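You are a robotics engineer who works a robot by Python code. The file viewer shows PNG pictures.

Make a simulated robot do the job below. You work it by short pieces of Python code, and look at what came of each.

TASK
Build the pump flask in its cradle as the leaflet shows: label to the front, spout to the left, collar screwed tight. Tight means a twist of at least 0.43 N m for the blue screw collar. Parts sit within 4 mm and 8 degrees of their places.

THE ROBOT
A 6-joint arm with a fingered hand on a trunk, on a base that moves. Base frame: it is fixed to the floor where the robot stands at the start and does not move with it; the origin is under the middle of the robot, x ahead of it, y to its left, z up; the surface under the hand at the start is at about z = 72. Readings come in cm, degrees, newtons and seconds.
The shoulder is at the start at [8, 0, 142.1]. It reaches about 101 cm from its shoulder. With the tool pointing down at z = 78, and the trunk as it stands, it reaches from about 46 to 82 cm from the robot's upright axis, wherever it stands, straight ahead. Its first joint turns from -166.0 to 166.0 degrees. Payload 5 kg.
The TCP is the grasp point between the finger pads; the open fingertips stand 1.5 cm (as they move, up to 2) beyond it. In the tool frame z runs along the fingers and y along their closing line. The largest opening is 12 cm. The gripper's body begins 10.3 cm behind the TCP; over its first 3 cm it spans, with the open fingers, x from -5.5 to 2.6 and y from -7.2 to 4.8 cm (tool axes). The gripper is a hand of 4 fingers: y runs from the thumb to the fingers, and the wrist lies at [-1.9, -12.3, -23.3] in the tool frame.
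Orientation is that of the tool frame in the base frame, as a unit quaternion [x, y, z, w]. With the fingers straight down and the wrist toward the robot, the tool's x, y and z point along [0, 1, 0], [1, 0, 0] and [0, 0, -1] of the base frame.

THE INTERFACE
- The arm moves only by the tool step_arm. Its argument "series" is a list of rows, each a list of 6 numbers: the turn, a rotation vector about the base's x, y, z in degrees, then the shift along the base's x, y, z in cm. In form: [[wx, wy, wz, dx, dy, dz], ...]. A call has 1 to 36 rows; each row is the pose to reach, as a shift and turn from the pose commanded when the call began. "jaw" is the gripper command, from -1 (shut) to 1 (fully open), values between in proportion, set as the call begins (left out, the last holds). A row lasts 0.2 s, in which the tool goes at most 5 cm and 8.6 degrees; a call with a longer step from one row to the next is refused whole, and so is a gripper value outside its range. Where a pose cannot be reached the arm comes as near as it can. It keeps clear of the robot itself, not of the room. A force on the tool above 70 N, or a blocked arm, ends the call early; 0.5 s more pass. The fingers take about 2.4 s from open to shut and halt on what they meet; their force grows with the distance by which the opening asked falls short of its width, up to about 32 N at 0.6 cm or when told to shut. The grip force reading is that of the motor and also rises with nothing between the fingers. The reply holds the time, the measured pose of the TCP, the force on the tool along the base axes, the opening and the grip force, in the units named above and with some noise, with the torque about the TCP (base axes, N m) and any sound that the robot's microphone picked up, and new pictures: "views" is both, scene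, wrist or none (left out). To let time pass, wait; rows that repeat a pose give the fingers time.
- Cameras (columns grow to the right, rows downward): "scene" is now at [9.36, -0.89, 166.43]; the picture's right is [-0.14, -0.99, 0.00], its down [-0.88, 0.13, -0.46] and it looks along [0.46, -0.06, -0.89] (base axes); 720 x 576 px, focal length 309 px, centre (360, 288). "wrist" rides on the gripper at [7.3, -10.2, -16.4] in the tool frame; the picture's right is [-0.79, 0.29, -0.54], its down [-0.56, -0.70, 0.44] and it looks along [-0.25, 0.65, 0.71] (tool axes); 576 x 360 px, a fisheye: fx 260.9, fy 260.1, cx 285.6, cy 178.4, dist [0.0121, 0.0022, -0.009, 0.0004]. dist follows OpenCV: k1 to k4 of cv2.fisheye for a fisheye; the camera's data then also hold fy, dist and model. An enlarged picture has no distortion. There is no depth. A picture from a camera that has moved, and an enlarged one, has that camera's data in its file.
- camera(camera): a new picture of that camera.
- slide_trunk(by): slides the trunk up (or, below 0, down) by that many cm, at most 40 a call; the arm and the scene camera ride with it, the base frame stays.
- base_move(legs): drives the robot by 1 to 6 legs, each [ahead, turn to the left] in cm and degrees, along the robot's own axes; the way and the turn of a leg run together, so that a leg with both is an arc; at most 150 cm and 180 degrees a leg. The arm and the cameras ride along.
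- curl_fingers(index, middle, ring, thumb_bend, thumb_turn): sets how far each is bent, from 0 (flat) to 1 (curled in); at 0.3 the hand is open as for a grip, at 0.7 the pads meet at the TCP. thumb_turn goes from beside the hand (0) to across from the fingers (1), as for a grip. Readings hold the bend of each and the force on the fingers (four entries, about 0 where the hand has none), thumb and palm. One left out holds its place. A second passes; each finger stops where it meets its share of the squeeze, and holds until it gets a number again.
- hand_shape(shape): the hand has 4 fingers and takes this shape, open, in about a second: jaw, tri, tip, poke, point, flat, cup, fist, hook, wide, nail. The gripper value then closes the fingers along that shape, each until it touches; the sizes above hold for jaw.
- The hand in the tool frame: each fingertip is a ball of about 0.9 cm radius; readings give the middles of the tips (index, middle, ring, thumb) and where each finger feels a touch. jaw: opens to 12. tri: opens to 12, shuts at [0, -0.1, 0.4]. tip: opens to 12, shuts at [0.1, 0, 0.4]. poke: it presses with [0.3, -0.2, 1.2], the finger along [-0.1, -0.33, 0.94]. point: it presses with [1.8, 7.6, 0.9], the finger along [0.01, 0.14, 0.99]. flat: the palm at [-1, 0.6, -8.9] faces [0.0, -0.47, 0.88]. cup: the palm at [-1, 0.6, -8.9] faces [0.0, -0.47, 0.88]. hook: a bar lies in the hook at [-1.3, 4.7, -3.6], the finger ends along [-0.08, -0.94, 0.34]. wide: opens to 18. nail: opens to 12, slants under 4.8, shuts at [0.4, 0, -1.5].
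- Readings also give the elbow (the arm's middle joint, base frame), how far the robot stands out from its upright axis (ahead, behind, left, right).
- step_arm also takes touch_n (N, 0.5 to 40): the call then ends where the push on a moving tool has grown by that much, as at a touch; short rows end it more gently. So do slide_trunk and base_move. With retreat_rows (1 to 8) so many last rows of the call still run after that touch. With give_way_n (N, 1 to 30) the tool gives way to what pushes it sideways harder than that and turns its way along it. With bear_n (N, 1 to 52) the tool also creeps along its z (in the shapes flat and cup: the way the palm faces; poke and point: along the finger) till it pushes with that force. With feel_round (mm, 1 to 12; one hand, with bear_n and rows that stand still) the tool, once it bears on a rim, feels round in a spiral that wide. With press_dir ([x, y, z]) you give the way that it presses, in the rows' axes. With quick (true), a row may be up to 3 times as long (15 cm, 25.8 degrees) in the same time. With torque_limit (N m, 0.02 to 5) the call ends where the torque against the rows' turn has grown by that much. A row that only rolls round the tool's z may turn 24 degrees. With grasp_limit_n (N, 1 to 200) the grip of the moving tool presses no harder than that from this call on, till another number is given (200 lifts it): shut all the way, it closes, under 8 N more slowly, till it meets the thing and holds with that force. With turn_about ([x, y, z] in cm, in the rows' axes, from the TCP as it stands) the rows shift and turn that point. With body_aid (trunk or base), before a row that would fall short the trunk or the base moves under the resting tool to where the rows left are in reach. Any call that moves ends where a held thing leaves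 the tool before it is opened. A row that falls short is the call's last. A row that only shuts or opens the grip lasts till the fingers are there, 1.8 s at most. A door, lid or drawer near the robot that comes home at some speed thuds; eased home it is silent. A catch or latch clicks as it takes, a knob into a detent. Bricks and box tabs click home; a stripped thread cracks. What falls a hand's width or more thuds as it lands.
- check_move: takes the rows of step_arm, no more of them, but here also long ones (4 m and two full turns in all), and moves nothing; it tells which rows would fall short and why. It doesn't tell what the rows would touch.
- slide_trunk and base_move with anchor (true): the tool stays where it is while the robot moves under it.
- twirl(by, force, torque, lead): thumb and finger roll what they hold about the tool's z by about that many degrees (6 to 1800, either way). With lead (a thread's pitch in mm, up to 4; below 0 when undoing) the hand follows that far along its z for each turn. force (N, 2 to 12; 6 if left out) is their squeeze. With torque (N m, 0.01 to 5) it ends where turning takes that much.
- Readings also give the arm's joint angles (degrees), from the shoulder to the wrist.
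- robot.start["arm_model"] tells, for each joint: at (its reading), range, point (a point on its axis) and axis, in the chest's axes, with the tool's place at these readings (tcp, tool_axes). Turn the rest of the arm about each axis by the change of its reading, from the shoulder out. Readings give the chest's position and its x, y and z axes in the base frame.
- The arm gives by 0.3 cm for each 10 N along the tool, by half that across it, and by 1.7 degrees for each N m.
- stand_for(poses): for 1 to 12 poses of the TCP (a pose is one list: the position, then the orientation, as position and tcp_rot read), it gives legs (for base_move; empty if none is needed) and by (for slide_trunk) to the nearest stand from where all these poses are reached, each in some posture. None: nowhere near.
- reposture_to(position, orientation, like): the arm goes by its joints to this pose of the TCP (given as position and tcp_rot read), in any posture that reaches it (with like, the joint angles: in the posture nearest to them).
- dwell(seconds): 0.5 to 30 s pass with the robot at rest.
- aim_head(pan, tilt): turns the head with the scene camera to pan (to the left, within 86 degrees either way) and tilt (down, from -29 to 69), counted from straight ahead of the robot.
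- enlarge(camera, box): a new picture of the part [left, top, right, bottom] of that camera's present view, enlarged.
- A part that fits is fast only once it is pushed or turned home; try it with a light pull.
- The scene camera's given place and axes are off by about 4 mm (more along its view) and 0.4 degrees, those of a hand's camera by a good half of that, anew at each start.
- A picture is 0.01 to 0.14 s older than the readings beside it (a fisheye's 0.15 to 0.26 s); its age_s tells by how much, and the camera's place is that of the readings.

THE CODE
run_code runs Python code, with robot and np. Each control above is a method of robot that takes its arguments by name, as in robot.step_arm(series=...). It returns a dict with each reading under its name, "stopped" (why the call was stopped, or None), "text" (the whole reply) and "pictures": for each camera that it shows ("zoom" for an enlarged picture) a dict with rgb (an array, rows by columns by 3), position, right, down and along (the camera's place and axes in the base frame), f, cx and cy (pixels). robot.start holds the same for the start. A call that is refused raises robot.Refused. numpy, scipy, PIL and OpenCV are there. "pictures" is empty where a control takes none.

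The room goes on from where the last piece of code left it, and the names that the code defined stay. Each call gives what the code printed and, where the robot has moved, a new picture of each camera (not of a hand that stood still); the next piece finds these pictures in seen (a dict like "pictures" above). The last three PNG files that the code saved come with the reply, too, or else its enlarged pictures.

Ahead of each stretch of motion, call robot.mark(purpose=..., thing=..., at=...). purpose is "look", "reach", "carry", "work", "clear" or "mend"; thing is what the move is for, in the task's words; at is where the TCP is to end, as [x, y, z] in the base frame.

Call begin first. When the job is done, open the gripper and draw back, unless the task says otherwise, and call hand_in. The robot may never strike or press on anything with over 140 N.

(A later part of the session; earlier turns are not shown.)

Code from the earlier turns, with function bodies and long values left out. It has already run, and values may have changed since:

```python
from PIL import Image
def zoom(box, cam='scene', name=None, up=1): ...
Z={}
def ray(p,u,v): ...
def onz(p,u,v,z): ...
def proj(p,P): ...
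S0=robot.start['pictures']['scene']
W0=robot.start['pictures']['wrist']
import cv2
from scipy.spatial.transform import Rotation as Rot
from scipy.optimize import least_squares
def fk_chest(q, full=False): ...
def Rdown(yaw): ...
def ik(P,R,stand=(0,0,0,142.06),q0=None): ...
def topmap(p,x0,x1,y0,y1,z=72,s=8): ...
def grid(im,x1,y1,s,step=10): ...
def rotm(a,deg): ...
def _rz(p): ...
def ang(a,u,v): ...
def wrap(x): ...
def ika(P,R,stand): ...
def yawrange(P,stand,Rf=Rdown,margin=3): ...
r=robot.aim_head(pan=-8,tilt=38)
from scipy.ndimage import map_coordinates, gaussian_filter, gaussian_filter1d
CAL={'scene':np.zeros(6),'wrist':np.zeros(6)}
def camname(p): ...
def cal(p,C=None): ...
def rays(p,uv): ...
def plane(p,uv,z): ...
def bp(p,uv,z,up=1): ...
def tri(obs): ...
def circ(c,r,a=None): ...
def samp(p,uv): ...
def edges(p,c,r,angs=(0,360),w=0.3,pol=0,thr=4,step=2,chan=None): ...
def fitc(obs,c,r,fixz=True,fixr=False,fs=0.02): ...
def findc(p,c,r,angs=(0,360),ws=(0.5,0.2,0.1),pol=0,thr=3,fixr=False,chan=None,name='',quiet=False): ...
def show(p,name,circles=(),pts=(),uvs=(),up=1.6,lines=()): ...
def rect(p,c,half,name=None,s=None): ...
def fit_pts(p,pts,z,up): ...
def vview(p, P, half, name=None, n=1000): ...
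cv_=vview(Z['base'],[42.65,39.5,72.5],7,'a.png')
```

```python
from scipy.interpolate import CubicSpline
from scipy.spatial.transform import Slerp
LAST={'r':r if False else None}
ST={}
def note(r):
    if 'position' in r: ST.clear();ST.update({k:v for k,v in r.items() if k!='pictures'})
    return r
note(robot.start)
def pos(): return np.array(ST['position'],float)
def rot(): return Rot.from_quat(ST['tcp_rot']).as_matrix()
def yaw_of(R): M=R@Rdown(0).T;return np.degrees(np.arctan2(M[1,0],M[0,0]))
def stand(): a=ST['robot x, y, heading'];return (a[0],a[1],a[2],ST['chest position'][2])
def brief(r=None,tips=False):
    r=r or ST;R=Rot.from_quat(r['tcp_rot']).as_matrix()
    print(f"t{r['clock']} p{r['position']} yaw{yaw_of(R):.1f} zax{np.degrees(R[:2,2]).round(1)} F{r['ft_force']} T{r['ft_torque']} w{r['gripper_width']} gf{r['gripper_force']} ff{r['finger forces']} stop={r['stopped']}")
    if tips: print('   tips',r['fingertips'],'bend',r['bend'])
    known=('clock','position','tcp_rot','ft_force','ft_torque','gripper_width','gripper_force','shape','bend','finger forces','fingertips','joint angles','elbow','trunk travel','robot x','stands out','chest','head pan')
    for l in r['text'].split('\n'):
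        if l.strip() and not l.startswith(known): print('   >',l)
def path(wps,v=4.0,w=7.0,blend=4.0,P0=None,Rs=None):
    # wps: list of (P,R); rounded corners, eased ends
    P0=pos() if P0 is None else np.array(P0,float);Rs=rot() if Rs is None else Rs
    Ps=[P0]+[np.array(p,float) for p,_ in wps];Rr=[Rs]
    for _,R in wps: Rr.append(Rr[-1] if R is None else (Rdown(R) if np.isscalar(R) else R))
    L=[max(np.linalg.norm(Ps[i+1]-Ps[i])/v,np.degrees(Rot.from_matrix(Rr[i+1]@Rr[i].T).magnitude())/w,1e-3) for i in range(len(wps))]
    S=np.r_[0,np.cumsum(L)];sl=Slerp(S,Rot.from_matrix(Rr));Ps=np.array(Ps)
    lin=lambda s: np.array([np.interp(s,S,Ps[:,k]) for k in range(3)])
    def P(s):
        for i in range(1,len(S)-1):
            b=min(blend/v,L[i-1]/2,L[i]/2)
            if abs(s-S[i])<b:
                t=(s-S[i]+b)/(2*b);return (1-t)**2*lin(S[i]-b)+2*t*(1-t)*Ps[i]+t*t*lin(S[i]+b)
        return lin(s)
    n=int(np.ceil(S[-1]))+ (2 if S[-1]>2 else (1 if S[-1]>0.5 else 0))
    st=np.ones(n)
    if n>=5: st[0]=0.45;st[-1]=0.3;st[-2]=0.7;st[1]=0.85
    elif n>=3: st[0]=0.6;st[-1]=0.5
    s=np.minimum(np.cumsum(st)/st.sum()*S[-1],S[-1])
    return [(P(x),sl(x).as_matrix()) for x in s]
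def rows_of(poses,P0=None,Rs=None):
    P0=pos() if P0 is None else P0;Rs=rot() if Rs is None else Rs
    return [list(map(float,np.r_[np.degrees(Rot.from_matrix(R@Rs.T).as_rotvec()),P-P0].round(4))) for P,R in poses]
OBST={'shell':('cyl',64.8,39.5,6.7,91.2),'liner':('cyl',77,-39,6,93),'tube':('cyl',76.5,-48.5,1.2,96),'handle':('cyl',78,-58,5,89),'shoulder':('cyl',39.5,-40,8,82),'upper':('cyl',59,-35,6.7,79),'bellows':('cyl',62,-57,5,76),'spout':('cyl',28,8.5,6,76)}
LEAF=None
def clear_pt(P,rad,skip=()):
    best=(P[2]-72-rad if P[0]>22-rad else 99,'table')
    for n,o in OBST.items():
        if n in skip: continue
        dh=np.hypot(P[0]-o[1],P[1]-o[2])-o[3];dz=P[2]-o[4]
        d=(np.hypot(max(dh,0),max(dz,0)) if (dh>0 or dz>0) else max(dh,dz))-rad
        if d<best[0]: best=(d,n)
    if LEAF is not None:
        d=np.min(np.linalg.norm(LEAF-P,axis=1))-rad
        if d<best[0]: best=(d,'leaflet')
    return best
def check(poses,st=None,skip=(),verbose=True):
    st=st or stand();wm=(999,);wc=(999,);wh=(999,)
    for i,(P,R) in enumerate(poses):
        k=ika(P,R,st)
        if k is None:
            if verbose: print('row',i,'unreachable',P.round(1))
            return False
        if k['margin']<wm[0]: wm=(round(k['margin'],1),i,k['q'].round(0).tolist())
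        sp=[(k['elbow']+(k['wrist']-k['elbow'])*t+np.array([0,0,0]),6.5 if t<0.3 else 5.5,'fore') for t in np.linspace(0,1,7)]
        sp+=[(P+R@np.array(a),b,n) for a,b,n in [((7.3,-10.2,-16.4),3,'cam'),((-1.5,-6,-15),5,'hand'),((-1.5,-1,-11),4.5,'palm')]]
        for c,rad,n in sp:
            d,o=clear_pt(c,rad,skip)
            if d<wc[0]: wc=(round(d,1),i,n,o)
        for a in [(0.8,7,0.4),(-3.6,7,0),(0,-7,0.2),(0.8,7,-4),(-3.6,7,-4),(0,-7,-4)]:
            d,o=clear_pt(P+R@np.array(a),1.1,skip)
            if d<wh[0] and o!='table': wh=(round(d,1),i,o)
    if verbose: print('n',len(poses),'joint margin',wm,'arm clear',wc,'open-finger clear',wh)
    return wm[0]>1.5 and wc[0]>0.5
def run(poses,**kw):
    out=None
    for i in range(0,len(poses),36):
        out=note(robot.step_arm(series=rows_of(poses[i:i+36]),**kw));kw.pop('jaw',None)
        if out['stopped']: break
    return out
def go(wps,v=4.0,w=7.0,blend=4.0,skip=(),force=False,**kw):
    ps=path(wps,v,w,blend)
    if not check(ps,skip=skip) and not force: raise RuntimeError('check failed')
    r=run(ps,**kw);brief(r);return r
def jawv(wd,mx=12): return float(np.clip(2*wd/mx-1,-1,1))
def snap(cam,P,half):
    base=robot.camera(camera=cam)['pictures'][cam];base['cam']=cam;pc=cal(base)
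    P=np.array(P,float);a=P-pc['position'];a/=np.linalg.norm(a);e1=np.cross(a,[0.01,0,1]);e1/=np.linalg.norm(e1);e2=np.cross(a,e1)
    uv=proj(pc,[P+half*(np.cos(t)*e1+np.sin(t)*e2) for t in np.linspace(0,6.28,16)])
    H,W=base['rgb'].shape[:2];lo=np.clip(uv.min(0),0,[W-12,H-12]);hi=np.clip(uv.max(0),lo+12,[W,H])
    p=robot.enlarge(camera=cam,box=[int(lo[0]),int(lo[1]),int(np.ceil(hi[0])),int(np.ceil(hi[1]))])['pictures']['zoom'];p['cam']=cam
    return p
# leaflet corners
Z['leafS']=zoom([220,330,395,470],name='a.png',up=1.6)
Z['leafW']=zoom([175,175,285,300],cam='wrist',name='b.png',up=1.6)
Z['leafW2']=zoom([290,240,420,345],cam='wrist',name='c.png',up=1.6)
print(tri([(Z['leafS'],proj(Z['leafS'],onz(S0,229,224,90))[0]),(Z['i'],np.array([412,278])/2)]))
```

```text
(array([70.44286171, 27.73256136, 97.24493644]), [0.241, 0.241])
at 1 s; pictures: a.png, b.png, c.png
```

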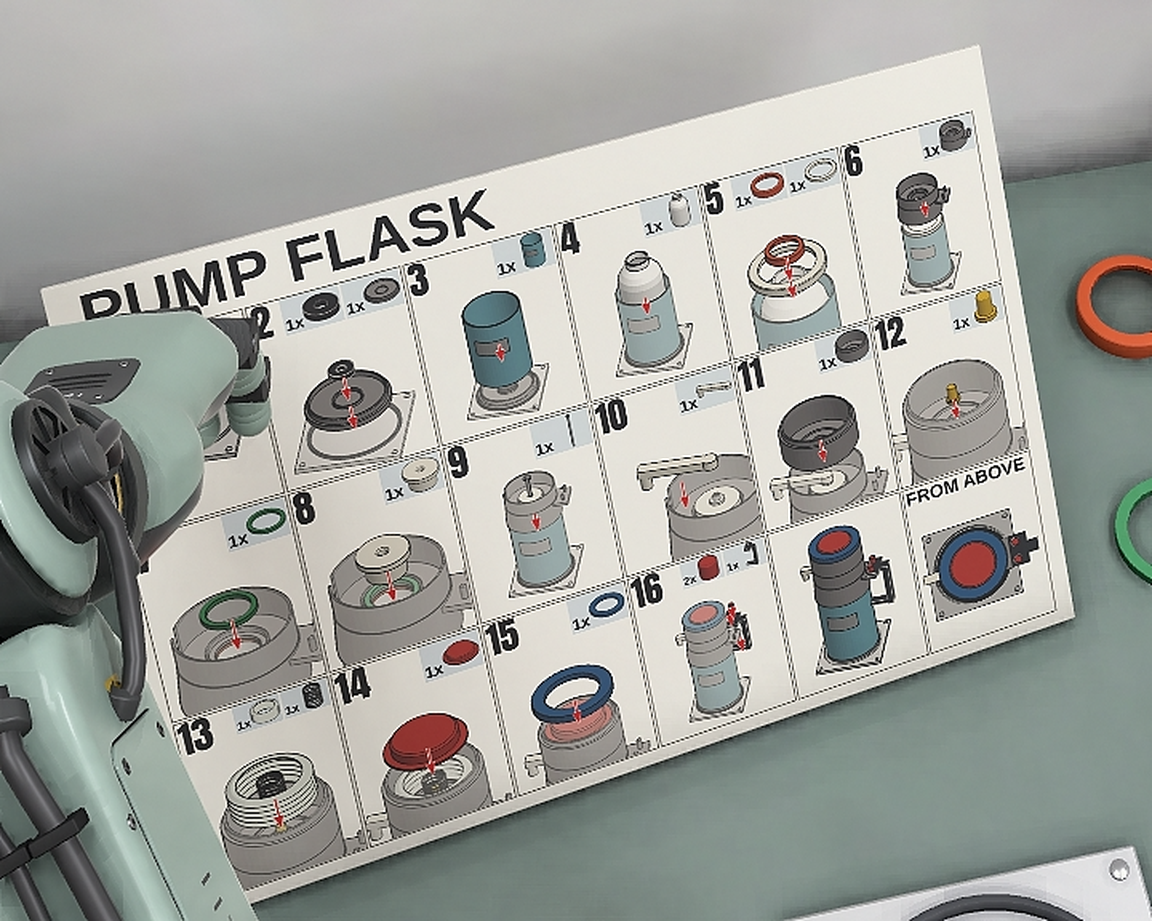

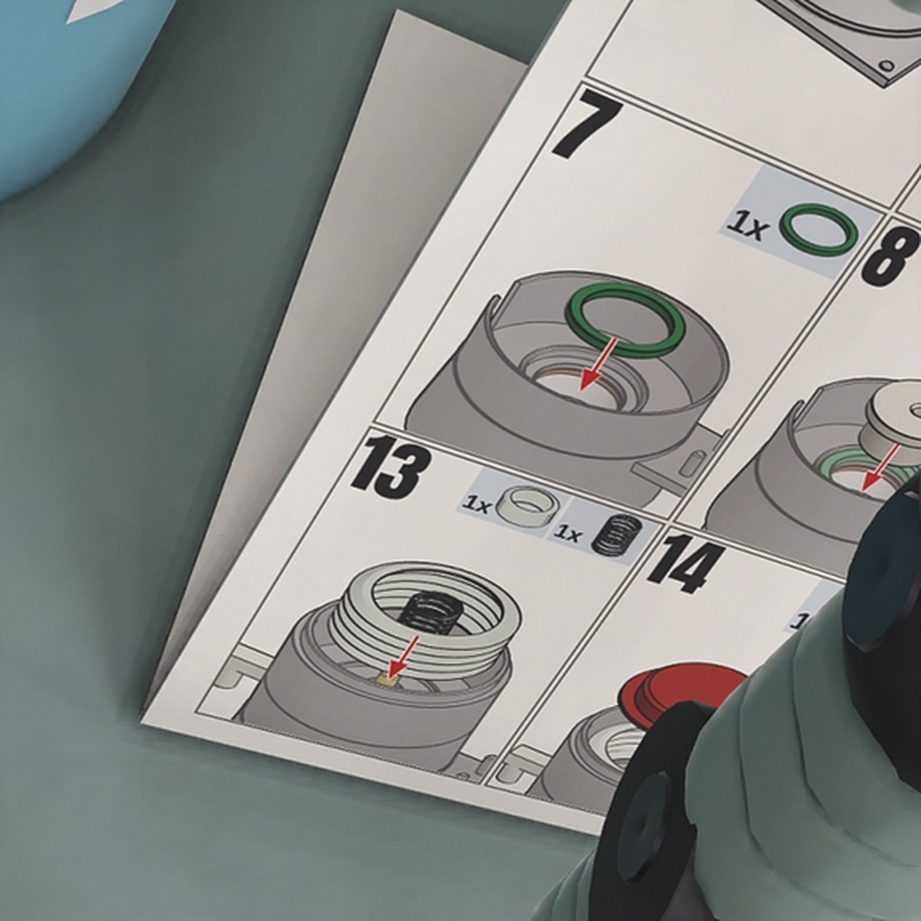

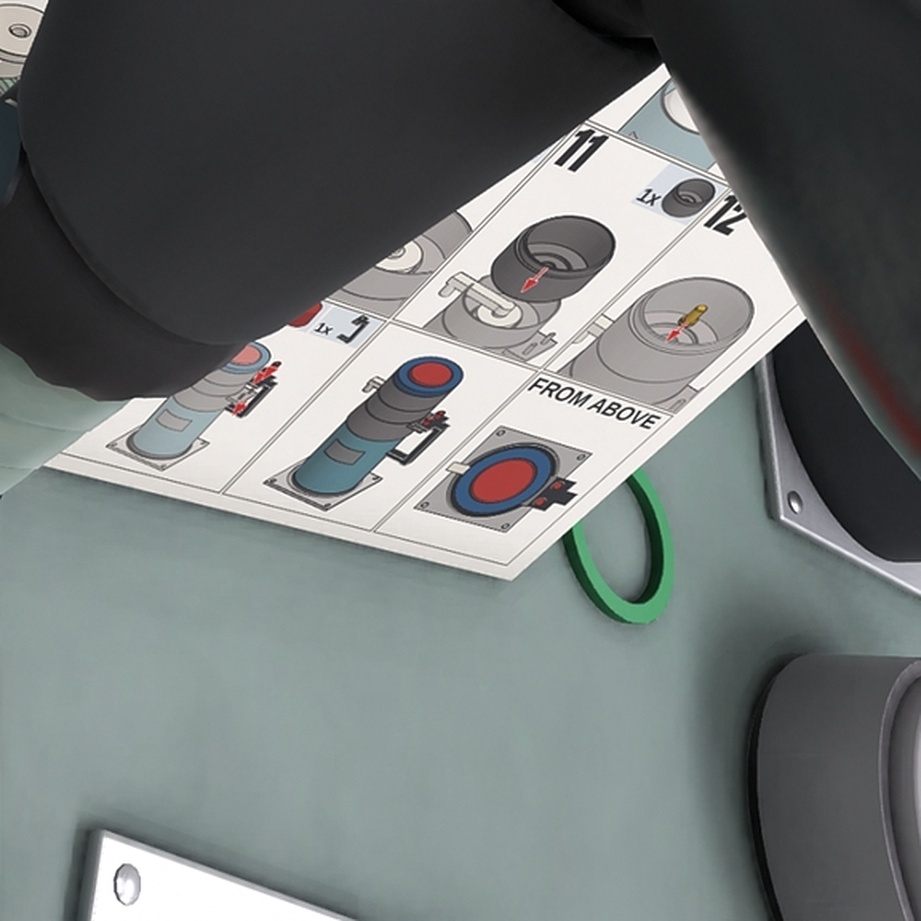

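```python
BL=np.array([53.8,24.5,72.3]);BR=np.array([62,-16.3,72.3]);TL=np.array([70.4,27.7,96.8])
LEAF=np.array([BL+a*(BR-BL)+b*(TL-BL) for a in np.linspace(0,1,25) for b in np.linspace(0,1,18)])
PIC=[]
def keep(p,tag):
    p['cam']=camname(p);p['tag']=tag;p['tcp']=pos();p['R']=rot();PIC.append(p);return p
for k in ['g','h','i','cr','base','shell','sh','wbase','rings','leafS','leafW','leafW2']: keep(Z[k],k)
Rg=Rdown(-10)
tgt=np.array([41.8,38.9,80.])+Rg@np.array([0.6,0,0])
robot.mark(purpose='reach',thing='base disc',at=[tgt[0],tgt[1],73.9])
r=note(robot.hand_shape(shape='wide'));brief(r,True)
r=go([([43.5,36,87],-7),(tgt,-10)],jaw=jawv(15,18));brief(r,True)
```

```text
t2.2 p[55.02, 22.24, 96.59] yaw0.0 zax[0. 0.] F[-0.2, 1.2, 0.1] T[-0.01, 0.04, -0.02] w17.87 gf0.0 ff[0.1, 0.0, 0.0, 0.0, 0.0, 0.0] stop=None
   tips [[0.77, 9.79, -1.82], [-1.32, 9.89, -1.86], [-3.61, 9.68, -1.88], [-0.06, -10.04, -1.84]] bend [0.14, 0.16, 0.15, 0.0, 1.0]
n 10 joint margin (np.float64(21.8), 0, [-32.0, 9.0, 0.0, 117.0, -19.0, -93.0, 26.0]) arm clear (np.float64(12.6), 7, 'palm', 'shell') open-finger clear (np.float64(5.2), 3, 'shell')
t4.7 p[42.11, 39.67, 79.64] yaw-10.1 zax[ 0.2 -0. ] F[-0.2, 0.2, -0.2] T[0.01, 0.03, 0.02] w15.02 gf0.2 ff[0.0, 0.0, 0.0, 0.0, 0.0, 0.0] stop=None
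   > joints allow a turn about the tool's z of: [100.0, -210.0]
t4.7 p[42.11, 39.67, 79.64] yaw-10.1 zax[ 0.2 -0. ] F[-0.2, 0.2, -0.2] T[0.01, 0.03, 0.02] w15.02 gf0.2 ff[0.0, 0.0, 0.0, 0.0, 0.0, 0.0] stop=None
   tips [[0.77, 8.31, -0.54], [-1.46, 8.46, -0.45], [-3.65, 8.41, -0.86], [0.01, -8.41, -0.77]] bend [0.24, 0.24, 0.22, 0.0, 1.0]
   > joints allow a turn about the tool's z of: [100.0, -210.0]
at 5 s; pictures: scene, wrist
```

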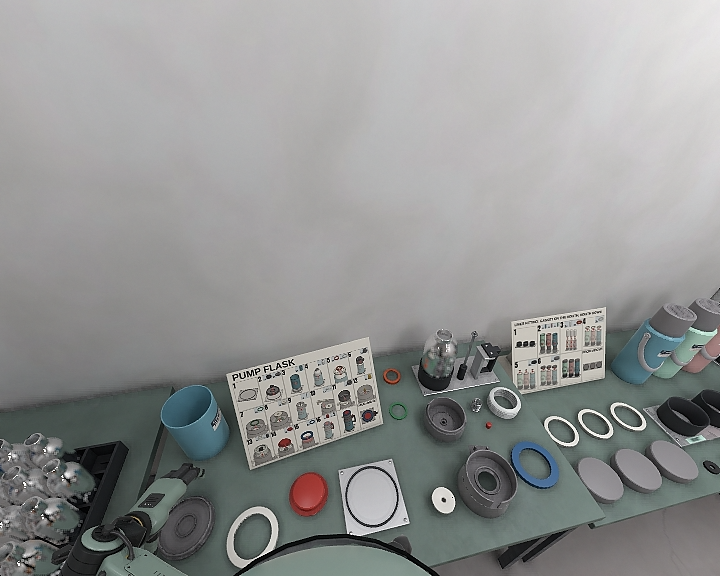

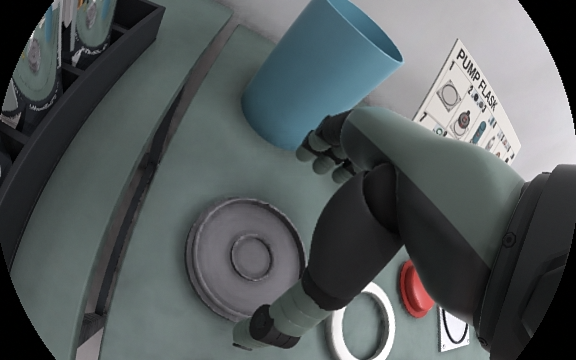

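```python
r=robot.camera(camera='wrist');print(r.keys(), r['text'][:300]);print({a:b for a,b in r['pictures']['wrist'].items() if a!='rgb'})
print(pos()+rot()@np.array([7.3,-10.2,-16.4]))
Z['w2base']=keep(zoom([180,190,315,330],cam='wrist',name='a.png',up=1.7),'w2base')
Z['w2leaf']=keep(zoom([405,30,530,170],cam='wrist',name='b.png',up=1.7),'w2leaf')
Z['w2cr']=keep(zoom([320,250,480,360],cam='wrist',name='c.png',up=1.7),'w2cr')
Z['leafS2']=keep(zoom([222,335,322,415]),'leafS2');Z['leafS3']=keep(zoom([235,390,335,470]),'leafS3');Z['leafS4']=keep(zoom([290,335,390,415]),'leafS4');Z['leafS5']=keep(zoom([290,375,390,455]),'leafS5')
Z['whiteS']=keep(zoom([215,470,340,570]),'whiteS');Z['shellS']=keep(zoom([140,375,260,471]),'shellS')
```

```text
dict_keys(['stopped', 'text', 'taken', 'pictures']) taken
{'position': array([33.36, 48.65, 96.18]), 'right': array([ 0.144 , -0.8284,  0.5411]), 'down': array([-0.7877, -0.4269, -0.4441]), 'along': array([ 0.599 , -0.3624, -0.714 ]), 'f': 260.9, 'cx': 285.6, 'cy': 178.4, 'fy': 260.1, 'dist': array([ 0.0121,  0.0022, -0.009 ,  0.0004]), 'model': 'fisheye', 'age_s': 0.26}
[33.30827688 48.65574549 96.01302807]
at 5 s; pictures: a.png, b.png, c.png
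```

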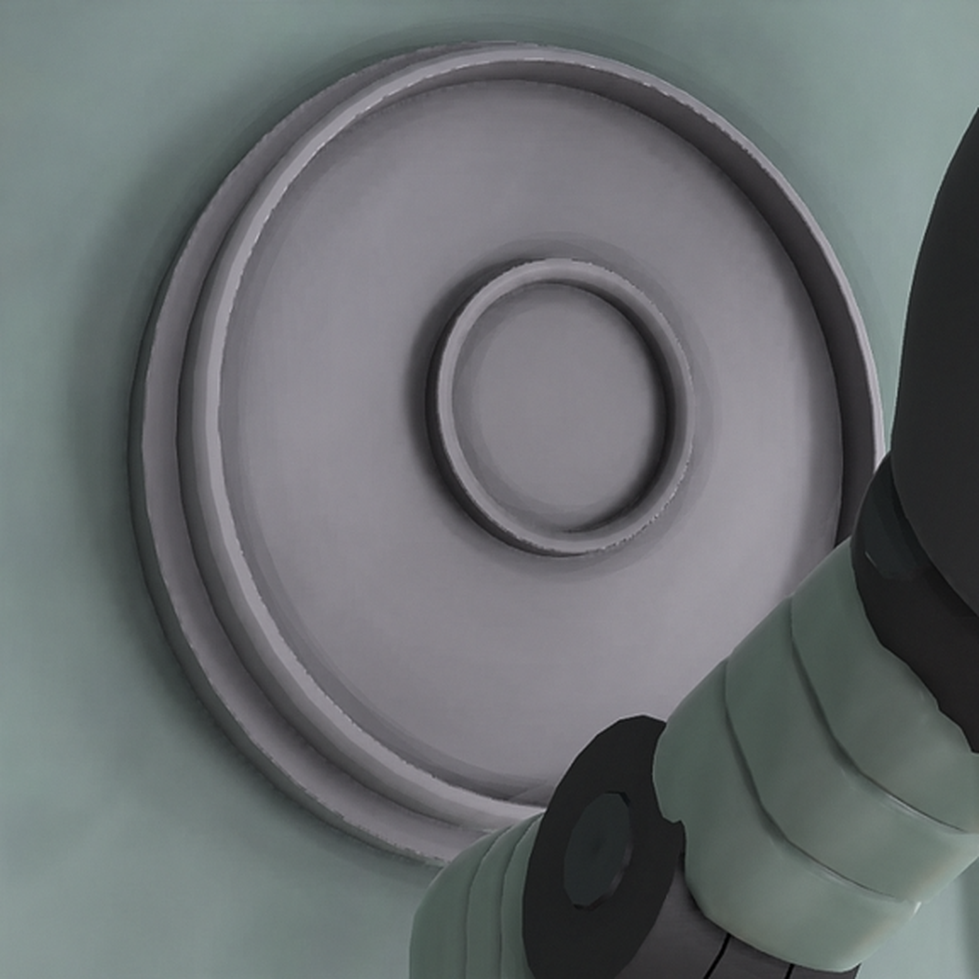

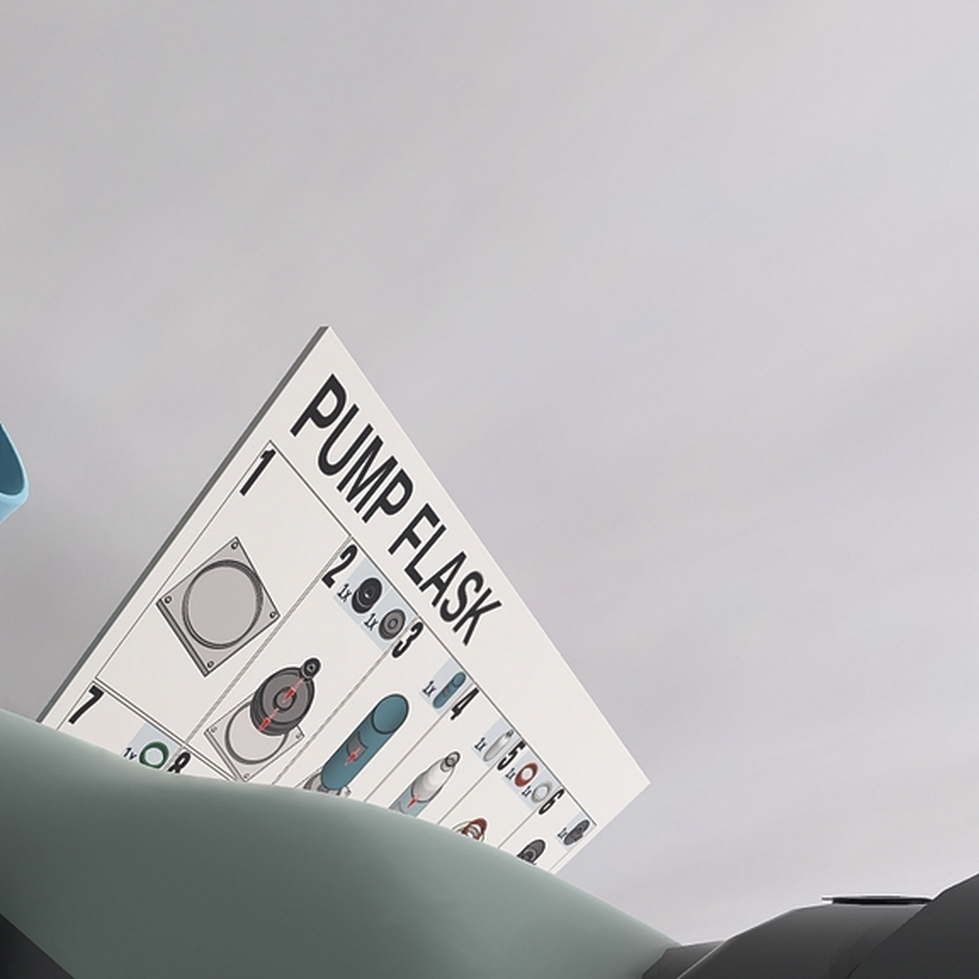

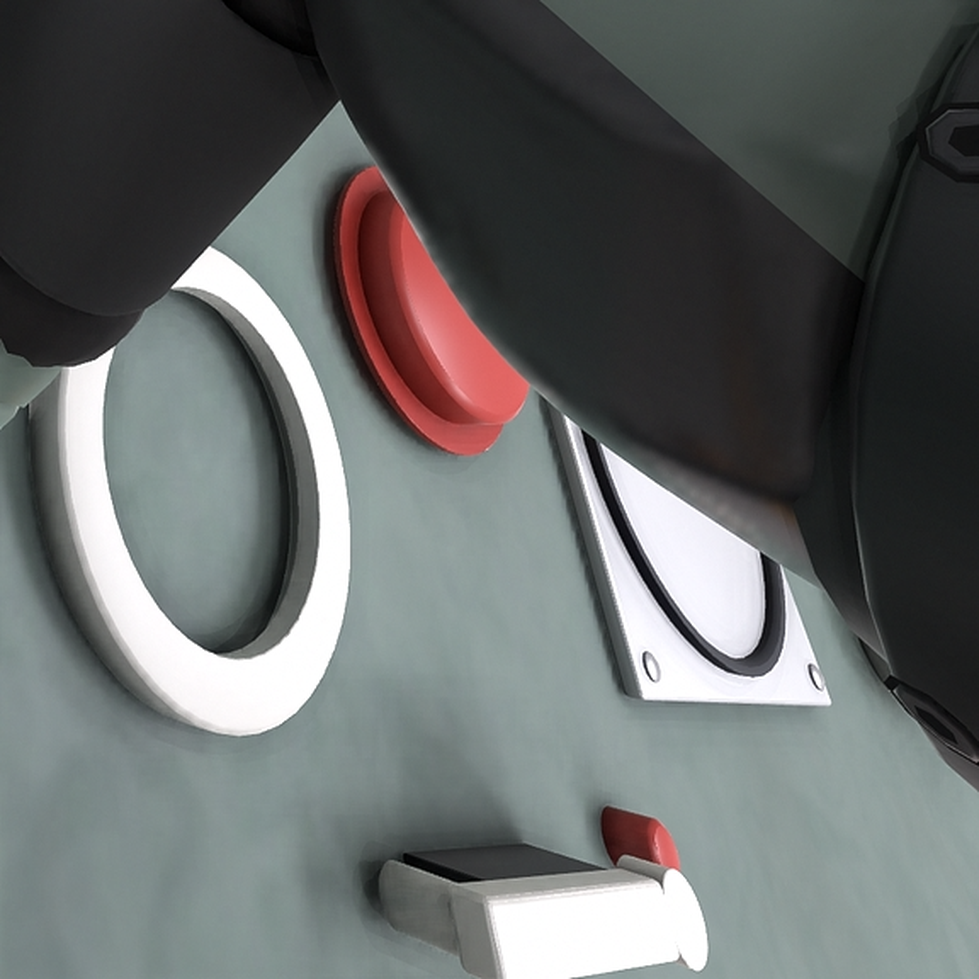

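```python
def orth(R): U,_,Vt=np.linalg.svd(R);return U@Vt
Rc0=orth(np.c_[W0['right'],W0['down'],W0['along']]);CAM_R=Rdown(0).T@Rc0;CAM_P=Rdown(0).T@(W0['position']-np.array([55.02,22.24,96.58]))
def tcp_of(p):
    R=orth(np.c_[p['right'],p['down'],p['along']])@CAM_R.T;return p['position']-R@CAM_P,R
def settled():
    p=robot.camera(camera='wrist')['pictures']['wrist'];P,R=tcp_of(p);return P,R
P,R=settled();print(CAM_P,P.round(2),yaw_of(R),np.degrees(R[:2,2]))
CMD=[tgt.copy(),Rdown(-10)]
def pos(): return CMD[0].copy()
def rot(): return CMD[1].copy()
def mpos(): return np.array(ST['position'],float)
def mrot(): return Rot.from_quat(ST['tcp_rot']).as_matrix()
def resync(P=True,R=False):
    Pm,Rm=settled()
    if P: CMD[0]=Pm
    if R: CMD[1]=Rm
def run(poses,**kw):
    out=None
    for i in range(0,len(poses),36):
        ch=poses[i:i+36]
        out=note(robot.step_arm(series=rows_of(ch),**kw));kw.pop('jaw',None)
        if out['stopped'] or any(k in kw for k in ('bear_n','give_way_n')):
            CMD[0]=mpos();CMD[1]=mrot() if np.degrees(Rot.from_matrix(mrot()@ch[-1][1].T).magnitude())>1.0 else ch[-1][1]
            if out['stopped']: break
        else: CMD[0]=ch[-1][0].copy();CMD[1]=ch[-1][1].copy()
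    return out
def keep(p,tag):
    p['cam']=camname(p);p['tag']=tag;PIC.append(p);Z[tag]=p;return p
# leaflet matching
eu=(BR-BL)/np.linalg.norm(BR-BL);ev=(TL-BL);ev=ev-eu*(eu@ev);ev/=np.linalg.norm(ev);LO_=BL.copy();SL=25
GU,GV=np.meshgrid(np.arange(-1,43,1/SL),np.arange(31,-1,-1/SL))
def leafrect(p):
    X=LO_+GU.reshape(-1,1)*eu+GV.reshape(-1,1)*ev;pc=cal(p);uv=proj(pc,X).astype(np.float32)
    uv[((X-pc['position'])@pc['along'])<1]=-100
    g=cv2.cvtColor(p['rgb'],cv2.COLOR_RGB2GRAY).astype(np.float32)
    return cv2.remap(g,uv[:,0].reshape(GU.shape)-0.5,uv[:,1].reshape(GU.shape)-0.5,cv2.INTER_CUBIC,borderValue=-1)
def leafpix(p,xy):
    xy=np.atleast_2d(xy);return proj(cal(p),LO_+np.outer(-1+xy[:,0]/SL,eu)+np.outer(31-xy[:,1]/SL,ev))
REFS=['leafS2','leafS3','leafS4','leafS5']
def leafmatch(p,srch=45,h=25,minc=0.85):
    B=gaussian_filter(leafrect(p),1.0);out=[]
    for rk in REFS:
        A=gaussian_filter(leafrect(Z[rk]),1.0)
        m=cv2.erode((A>0).astype(np.uint8),np.ones((2*h+8,2*h+8)));m[(GU<1)|(GU>41)|(GV<1)|(GV>28.5)]=0
        pts=cv2.goodFeaturesToTrack(A,60,0.05,35,mask=m,blockSize=15)
        a=[];b=[]
        for x,y in pts[:,0].astype(int):
            T=A[y-h:y+h+1,x-h:x+h+1];y0=max(y-h-srch,0);x0=max(x-h-srch,0);S=B[y0:y+h+srch+1,x0:x+h+srch+1]
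            if T.shape!=(2*h+1,2*h+1) or min(S.shape)<2*h+5: continue
            C=cv2.matchTemplate(S,T,cv2.TM_CCOEFF_NORMED);j,i=np.unravel_index(C.argmax(),C.shape)
            if C[j,i]<minc or i in(0,C.shape[1]-1) or j in (0,C.shape[0]-1) or S[j:j+2*h+1,i:i+2*h+1].min()<0: continue
            di=0.5*(C[j,i-1]-C[j,i+1])/(C[j,i-1]-2*C[j,i]+C[j,i+1]);dj=0.5*(C[j-1,i]-C[j+1,i])/(C[j-1,i]-2*C[j,i]+C[j+1,i])
            a.append((x,y));b.append((x0+i+di+h,y0+j+dj+h))
        if len(a)>=2: out.append((Z[rk],leafpix(Z[rk],np.array(a,float)),p,leafpix(p,np.array(b))))
    return out
LM=[]
for k in ['h','i','leafW','leafW2','w2leaf','a','b','c','d']:
    Z[k]['cam']=camname(Z[k]);Z[k]['tag']=k;m=leafmatch(Z[k]);LM+=m;print(k,[len(x[1]) for x in m])
CF={} # circle features: name -> dict(c,r,obs)
def addc(name,p,c,r,**kw):
    c2,r2,uv=findc(p,c,r,name=name+'/'+p.get('tag',''),**kw)
    CF.setdefault(name,dict(c=np.array(c2),r=r2,obs=[]))['obs'].append((p,uv));return c2,r2,uv
o=[]
for k,c in [('g',(37.3,21.3,73.3)),('wbase',(37.3,21.3,73.3)),('whiteS',(38,22,73.3))]:
    c2,r2,uv=findc(Z[k],c,6.2,pol=-1,ws=(0.8,0.3,0.1),name=k);o.append((c2,r2,uv))
show(Z['wbase'],'a.png',[o[1][:2]]);show(Z['whiteS'],'b.png',[o[2][:2]])
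```

```text
[  7.44  -9.92 -16.33] [41.82 39.59 79.85] -10.187198366047646 [0.04239826 0.06334548]
h [5, 21, 9, 25]
i [7, 3]
leafW [16]
leafW2 [2, 9, 25]
w2leaf []
a [12, 6, 53, 26]
b [6, 21, 25, 48]
c [38, 27, 14, 14]
d [3, 41, 14]
g c [37.397 21.638 73.3  ] r 6.206 n 180 / 180 rms 0.007
wbase c [37.404 21.646 73.3  ] r 6.212 n 180 / 180 rms 0.008
whiteS c [37.926 22.151 73.3  ] r 6.238 n 141 / 147 rms 0.01
at 5 s; pictures: a.png, b.png
```

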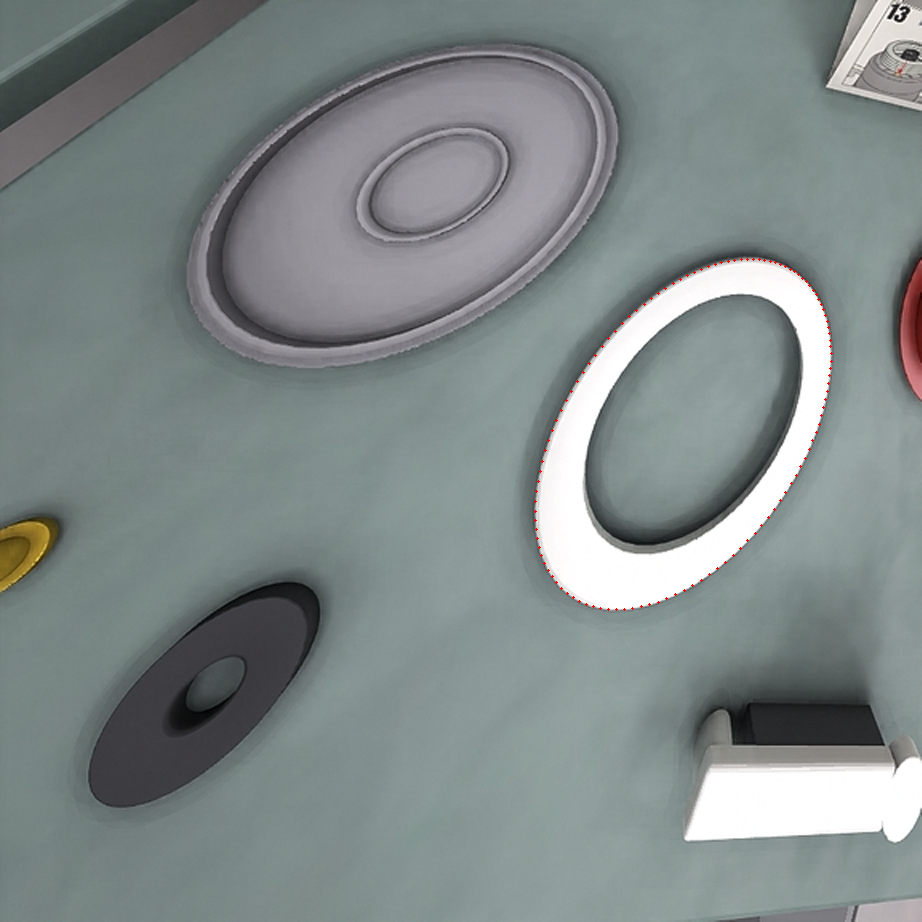

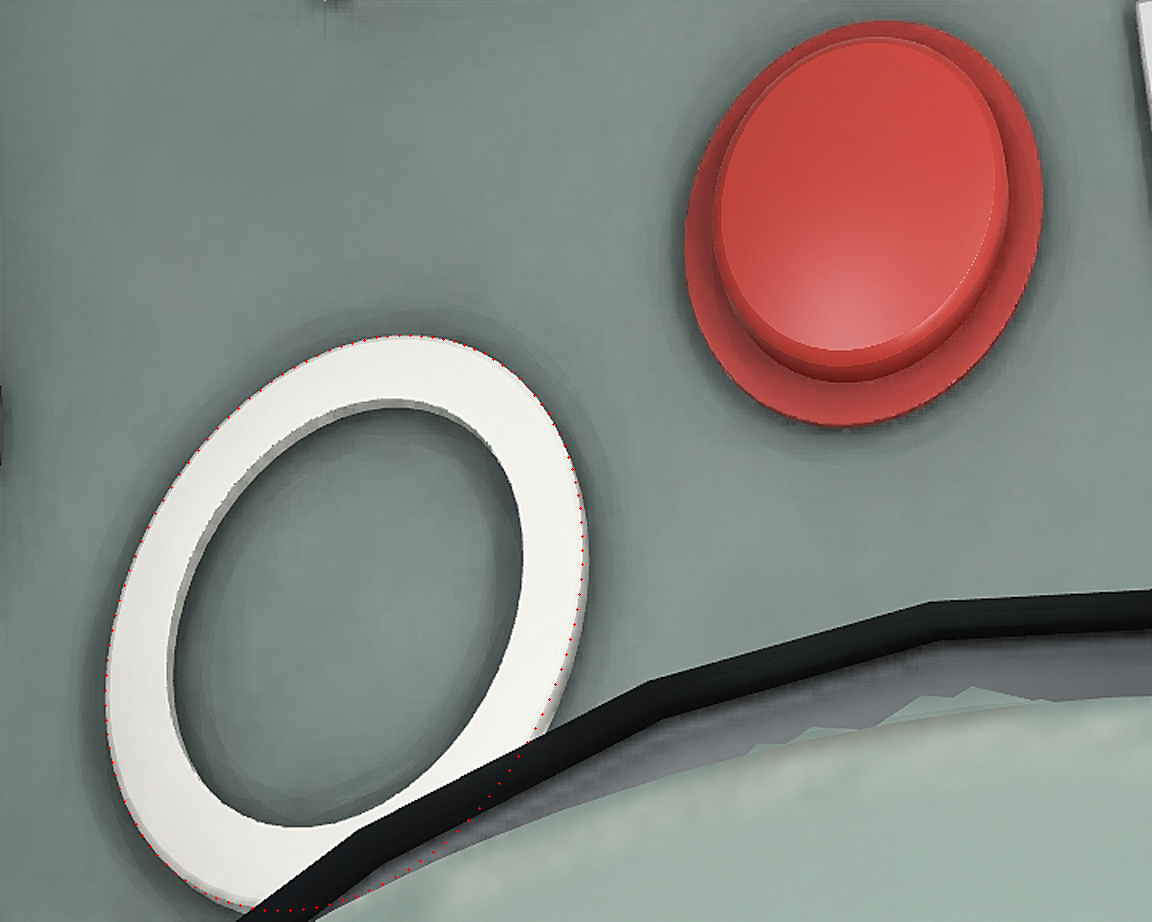

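```python
for k,c in [('wbase',(37.4,21.65,73.3)),('whiteS',(37.93,22.15,73.3)),('w2cr',(37.4,21.65,73.3))]:
    addc('white_in',Z[k],c,4.8,pol=1,ws=(0.5,0.2,0.1))
for k,c in [('wbase',(41.9,38.55,73.9)),('base',(42.2,38.95,73.9)),('w2base',(41.9,38.6,73.9))]:
    addc('base_in',Z[k],c,6.0,pol=1,ws=(0.25,0.15,0.08))
PF={'rFL':[(Z['cr'],np.array([210,217])/1.6),(Z['h'],np.array([435,813])/2),(Z['leafW2'],np.array([126,884])/1.6)],
    'rFR':[(Z['cr'],np.array([672,117])/1.6),(Z['h'],np.array([654,890])/2)],
    'rNL':[(Z['cr'],np.array([296,797])/1.6),(Z['g'],np.array([1050,812])/2),(Z['w2cr'],np.array([651,667])/1.7)],
    'rNR':[(Z['cr'],np.array([819,667])/1.6),(Z['w2cr'],np.array([816,677])/1.7)]}
PX={k:tri(v)[0] for k,v in PF.items()}
LP=np.zeros(3)
def bundle(verbose=True):
    global LP
    cn=list(CF);pn=list(PF);nrm=np.cross(eu,ev)
    x0=np.r_[CAL['scene'],CAL['wrist'],LP,np.ravel([np.r_[CF[n]['c'],CF[n]['r']] for n in cn]),np.ravel([PX[n] for n in pn])]
    def f(x,parts=False):
        C={'scene':x[:6],'wrist':x[6:12]};cache={}
        def cc(p):
            if id(p) not in cache: cache[id(p)]=cal({k:v for k,v in p.items() if k not in('rgb','_f')},C)
            return cache[id(p)]
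        out=[('prior',np.r_[x[:3]/0.3,x[3:6]/0.3,x[6:9]/0.18,x[9:12]/0.18]*0.7)]
        n=nrm+x[12]*eu+x[13]*ev;o=LO_+x[14]*nrm
        for pa,ua,pb,ub in LM:
            A=cc(pa);B=cc(pb);d=rays(A,ua);X=A['position']+d*(((o-A['position'])@n)/(d@n))[:,None]
            e=X-B['position'];e/=np.linalg.norm(e,axis=1)[:,None]
            out.append(('L '+pb['tag'],(e-rays(B,ub)).ravel()/(0.0006 if B['cam']=='wrist' else 0.0003)*min(1,np.sqrt(5/len(ua)))))
        i=15
        for nme in cn:
            c=x[i:i+3];r=x[i+3];i+=4
            for p,uv in CF[nme]['obs']:
                out.append((nme+' '+p['tag'],(np.linalg.norm((plane(cc(p),uv,c[2])-c)[:,:2],axis=1)-r)/0.02*np.sqrt(8/len(uv))))
        for nme in pn:
            X=x[i:i+3];i+=3
            for p,uv in PF[nme]:
                B=cc(p);e=X-B['position'];D=np.linalg.norm(e);out.append((nme+' '+p['tag'],(e/D-rays(B,uv)[0])*D/0.04))
        return out if parts else np.concatenate([b for a,b in out])
    s=least_squares(f,x0,loss='soft_l1',f_scale=1.5)
    x=s.x;CAL['scene']=x[:6];CAL['wrist']=x[6:12];LP=x[12:15];i=15
    for n in cn: CF[n]['c']=x[i:i+3];CF[n]['r']=x[i+3];i+=4
    for n in pn: PX[n]=x[i:i+3];i+=3
    sd=np.sqrt(np.diag(np.linalg.inv(s.jac.T@s.jac)))
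    if verbose:
        print('scene',x[:6].round(3),'sd',sd[:6].round(3));print('wrist',x[6:12].round(3),'sd',sd[6:12].round(3));print('leaf',LP.round(3))
        i=15
        for n in cn: print(n,CF[n]['c'].round(3),round(CF[n]['r'],3),'sd',sd[i:i+4].round(3));i+=4
        for n in pn: print(n,PX[n].round(3))
        agg={}
        for a,b in f(x,True): agg.setdefault(a,[]).append(b)
        print({a:round(float(np.sqrt(np.mean(np.concatenate(b)**2))),2) for a,b in agg.items()})
bundle()
show(Z['w2base'],'a.png',[(CF['base_in']['c'],CF['base_in']['r'])],uvs=[CF['base_in']['obs'][2][1]]);show(Z['w2cr'],'b.png',[(CF['white_in']['c'],CF['white_in']['r'])],uvs=[CF['white_in']['obs'][2][1]])
```

```text
white_in/wbase c [37.371 21.622 73.3  ] r 4.659 n 176 / 180 rms 0.009
white_in/whiteS c [37.975 22.186 73.3  ] r 4.669 n 177 / 180 rms 0.011
white_in/w2cr c [37.127 21.844 73.3  ] r 4.627 n 157 / 159 rms 0.007
base_in/wbase c [41.867 38.776 73.9  ] r 5.906 n 180 / 180 rms 0.008
base_in/base c [42.261 38.983 73.9  ] r 6.253 n 93 / 107 rms 0.014
base_in/w2base c [41.664 38.904 73.9  ] r 5.862 n 137 / 139 rms 0.008
scene [-0.721  0.313 -0.382  0.595  0.1   -0.449] sd [0.397 0.089 0.025 0.163 0.049 0.009]
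wrist [-0.304 -1.409  0.442 -0.619  0.385 -0.488] sd [0.147 0.374 0.161 0.132 0.071 0.055]
leaf [ 0.    -0.063 -0.045]
white_in [38.253 22.109 73.645] 4.668 sd [0.27  0.315 0.297 0.01 ]
base_in [42.788 39.068 73.606] 6.071 sd [0.256 0.286 0.303 0.014]
rFL [49.828 -1.236 73.452]
rFR [ 50.659 -15.55   73.721]
rNL [35.419 -2.206 73.336]
rNR [ 36.255 -16.497  73.479]
{'prior': 2.11, 'L h': 0.39, 'L i': 0.78, 'L leafW': 0.23, 'L leafW2': 0.39, 'L a': 0.07, 'L b': 0.06, 'L c': 0.06, 'L d': 0.08, 'white_in wbase': 0.6, 'white_in whiteS': 0.62, 'white_in w2cr': 0.74, 'base_in wbase': 1.81, 'base_in base': 3.14, 'base_in w2base': 1.31, 'rFL cr': 0.13, 'rFL h': 0.18, 'rFL leafW2': 0.19, 'rFR cr': 0.41, 'rFR h': 0.41, 'rNL cr': 1.63, 'rNL g': 0.87, 'rNL w2cr': 3.49, 'rNR cr': 2.03, 'rNR w2cr': 3.92}
at 5 s; pictures: a.png, b.png
```

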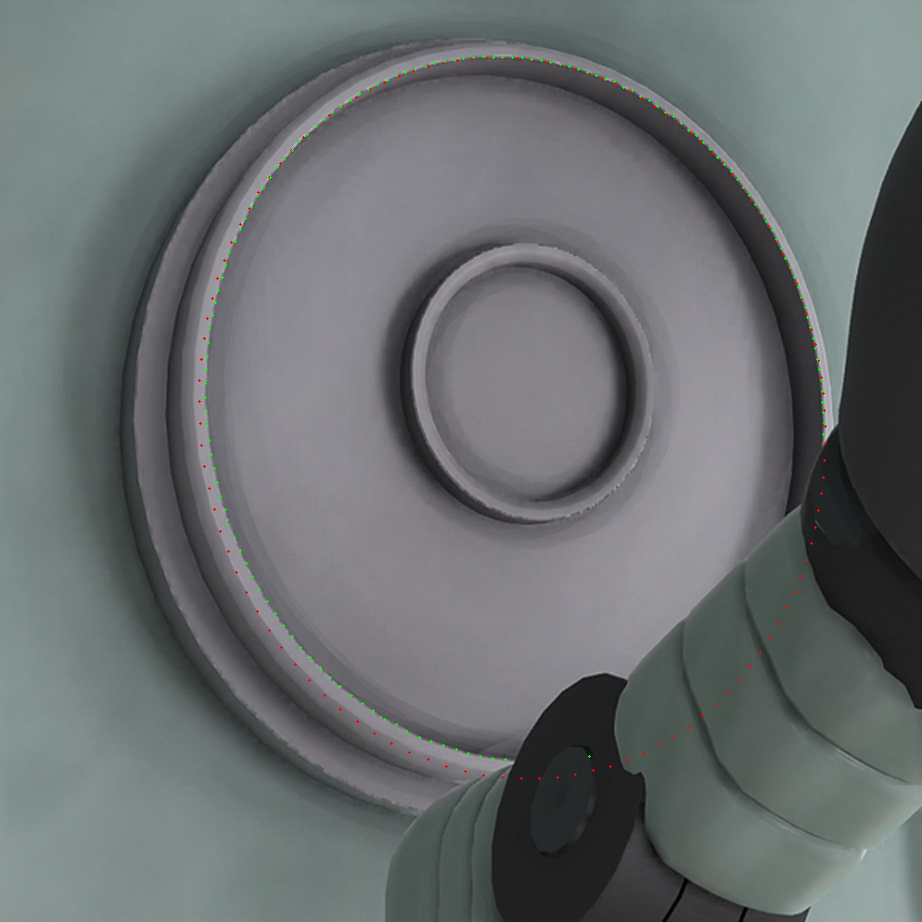

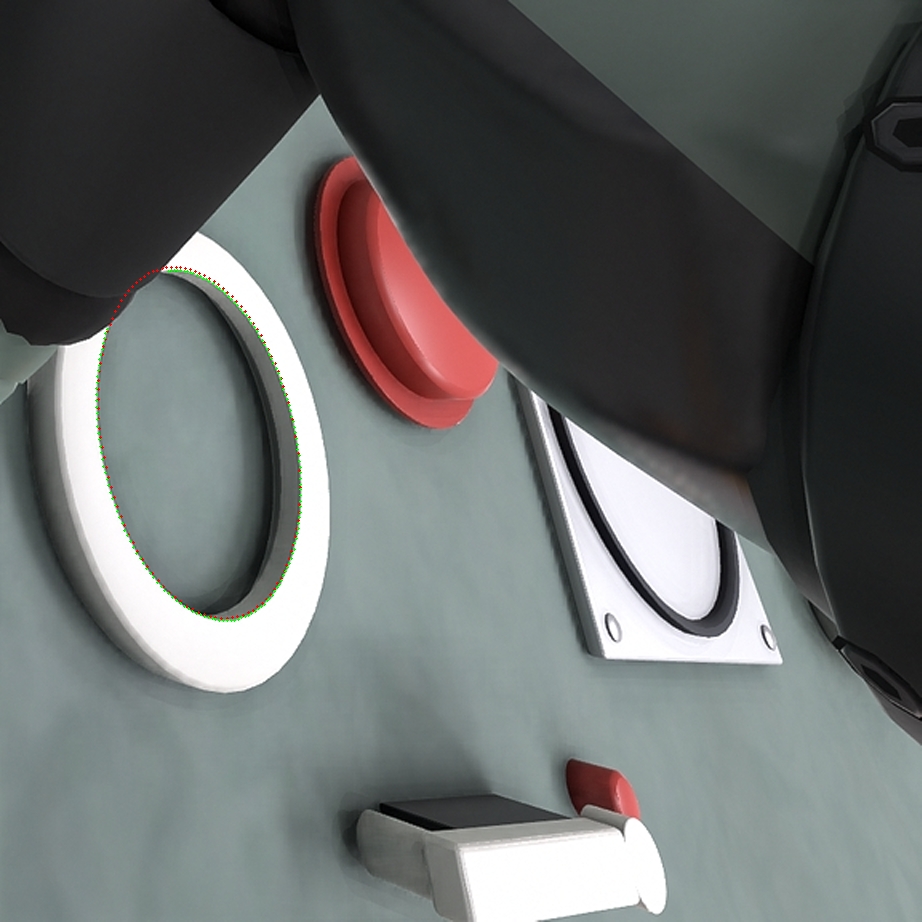

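```python
CAL['scene'][:]=0;CAL['wrist'][:]=0
CF['base_in']['obs'].pop(1)
c,r=fit_pts(Z['base'],cv_([(500,97),(72,490),(927,490),(500,853)]),73.9,1)
addc('base_in',Z['base'],c,r,pol=1,ws=(0.12,0.08))
bundle()
m=leafmatch(Z['w2leaf'],srch=70,minc=0.8);print([len(x[1]) for x in m])
A=leafrect(Z['w2leaf']);B=leafrect(Z['leafS2'])
Image.fromarray(np.clip(np.dstack([A,B,B]),0,255).astype(np.uint8)).save('a.png')
```

```text
base_in/base c [42.525 39.36  73.9  ] r 5.935 n 180 / 180 rms 0.012
scene [-0.884  0.422 -0.326  0.272  0.063 -0.441] sd [0.332 0.088 0.023 0.125 0.048 0.009]
wrist [-0.822 -0.849  0.316 -0.06   0.052 -0.092] sd [0.126 0.304 0.13  0.101 0.062 0.044]
leaf [ 0.004 -0.076 -0.47 ]
white_in [37.89  22.568 72.913] 4.671 sd [0.213 0.259 0.237 0.008]
base_in [42.388 39.747 73.522] 5.914 sd [0.203 0.235 0.239 0.01 ]
rFL [49.587 -0.929 72.322]
rFR [ 50.483 -15.382  72.433]
rNL [35.078 -1.896 72.252]
rNR [ 35.98  -16.354  72.266]
{'prior': 1.59, 'L h': 0.29, 'L i': 0.63, 'L leafW': 0.18, 'L leafW2': 0.26, 'L a': 0.05, 'L b': 0.04, 'L c': 0.04, 'L d': 0.05, 'white_in wbase': 0.12, 'white_in whiteS': 0.21, 'white_in w2cr': 0.21, 'base_in wbase': 0.12, 'base_in w2base': 0.35, 'base_in base': 0.29, 'rFL cr': 0.21, 'rFL h': 0.21, 'rFL leafW2': 0.19, 'rFR cr': 0.01, 'rFR h': 0.01, 'rNL cr': 1.8, 'rNL g': 0.04, 'rNL w2cr': 2.05, 'rNR cr': 1.88, 'rNR w2cr': 2.87}
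[9, 3, 2, 2]
at 5 s; pictures: a.png
```

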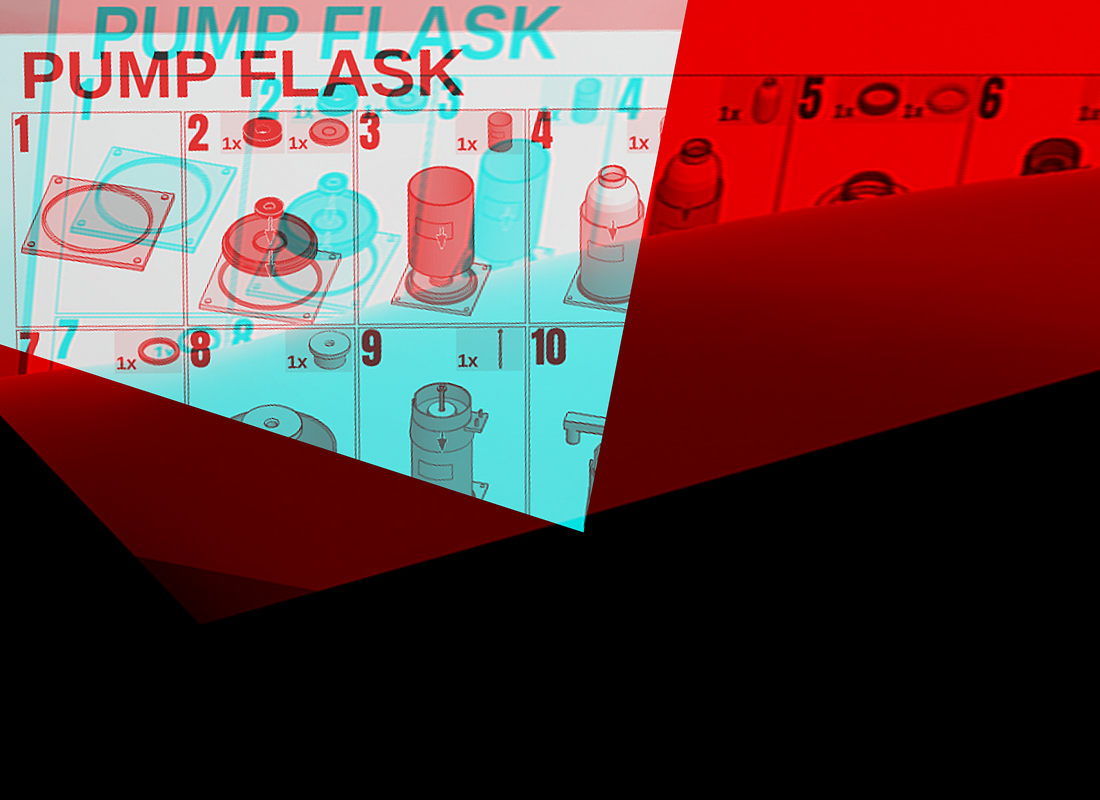

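```python
def updleaf():
    global eu,ev,LO_,LP
    nrm=np.cross(eu,ev);n=nrm+LP[0]*eu+LP[1]*ev;n/=np.linalg.norm(n);LO_=LO_+LP[2]*nrm
    eu=eu-n*(n@eu);eu/=np.linalg.norm(eu);ev=np.cross(n,eu);LP=np.zeros(3)
updleaf()
LM=[]
for k in ['h','i','leafW','leafW2','w2leaf','a','b','c','d']:
    m=leafmatch(Z[k],srch=20);LM+=m;print(k,[len(x[1]) for x in m])
bundle()
updleaf();print(LO_,eu,ev)
show(Z['cr'],'a.png',pts=list(PX.values()));show(Z['w2cr'],'b.png',pts=list(PX.values()))
```

```text
h [5, 21, 17, 31]
i [6, 4]
leafW [14]
leafW2 [2, 17, 31]
w2leaf [29, 3, 10]
a [11, 6, 53, 26]
b [5, 22, 25, 48]
c [37, 27, 14, 14]
d [3, 43, 14]
scene [-3.058  0.436 -0.454  0.855  0.05  -0.434] sd [0.355 0.089 0.023 0.131 0.048 0.009]
wrist [-1.726 -2.776 -0.543  0.031  0.631 -0.189] sd [0.126 0.318 0.137 0.11  0.062 0.045]
leaf [-0.008 -0.006 -0.144]
white_in [38.76  24.379 74.289] 4.638 sd [0.223 0.278 0.246 0.008]
base_in [43.255 41.418 74.776] 5.878 sd [0.213 0.251 0.249 0.01 ]
rFL [50.251  1.14  74.048]
rFR [ 51.093 -13.107  74.3  ]
rNL [35.909  0.188 73.867]
rNR [ 36.783 -14.056  74.049]
{'prior': 4.38, 'L h': 0.37, 'L i': 1.02, 'L leafW': 0.38, 'L leafW2': 0.35, 'L w2leaf': 0.94, 'L a': 0.05, 'L b': 0.05, 'L c': 0.07, 'L d': 0.06, 'white_in wbase': 0.33, 'white_in whiteS': 0.23, 'white_in w2cr': 0.41, 'base_in wbase': 0.43, 'base_in w2base': 0.62, 'base_in base': 0.31, 'rFL cr': 0.25, 'rFL h': 0.22, 'rFL leafW2': 0.2, 'rFR cr': 0.05, 'rFR h': 0.05, 'rNL cr': 2.04, 'rNL g': 0.12, 'rNL w2cr': 1.62, 'rNR cr': 1.82, 'rNR w2cr': 2.7}
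[54.30114959 24.6013133  71.96052162] [ 0.19326772 -0.98114363  0.00218184] [0.48853773 0.0981612  0.86700361]
at 5 s; pictures: a.png, b.png
```

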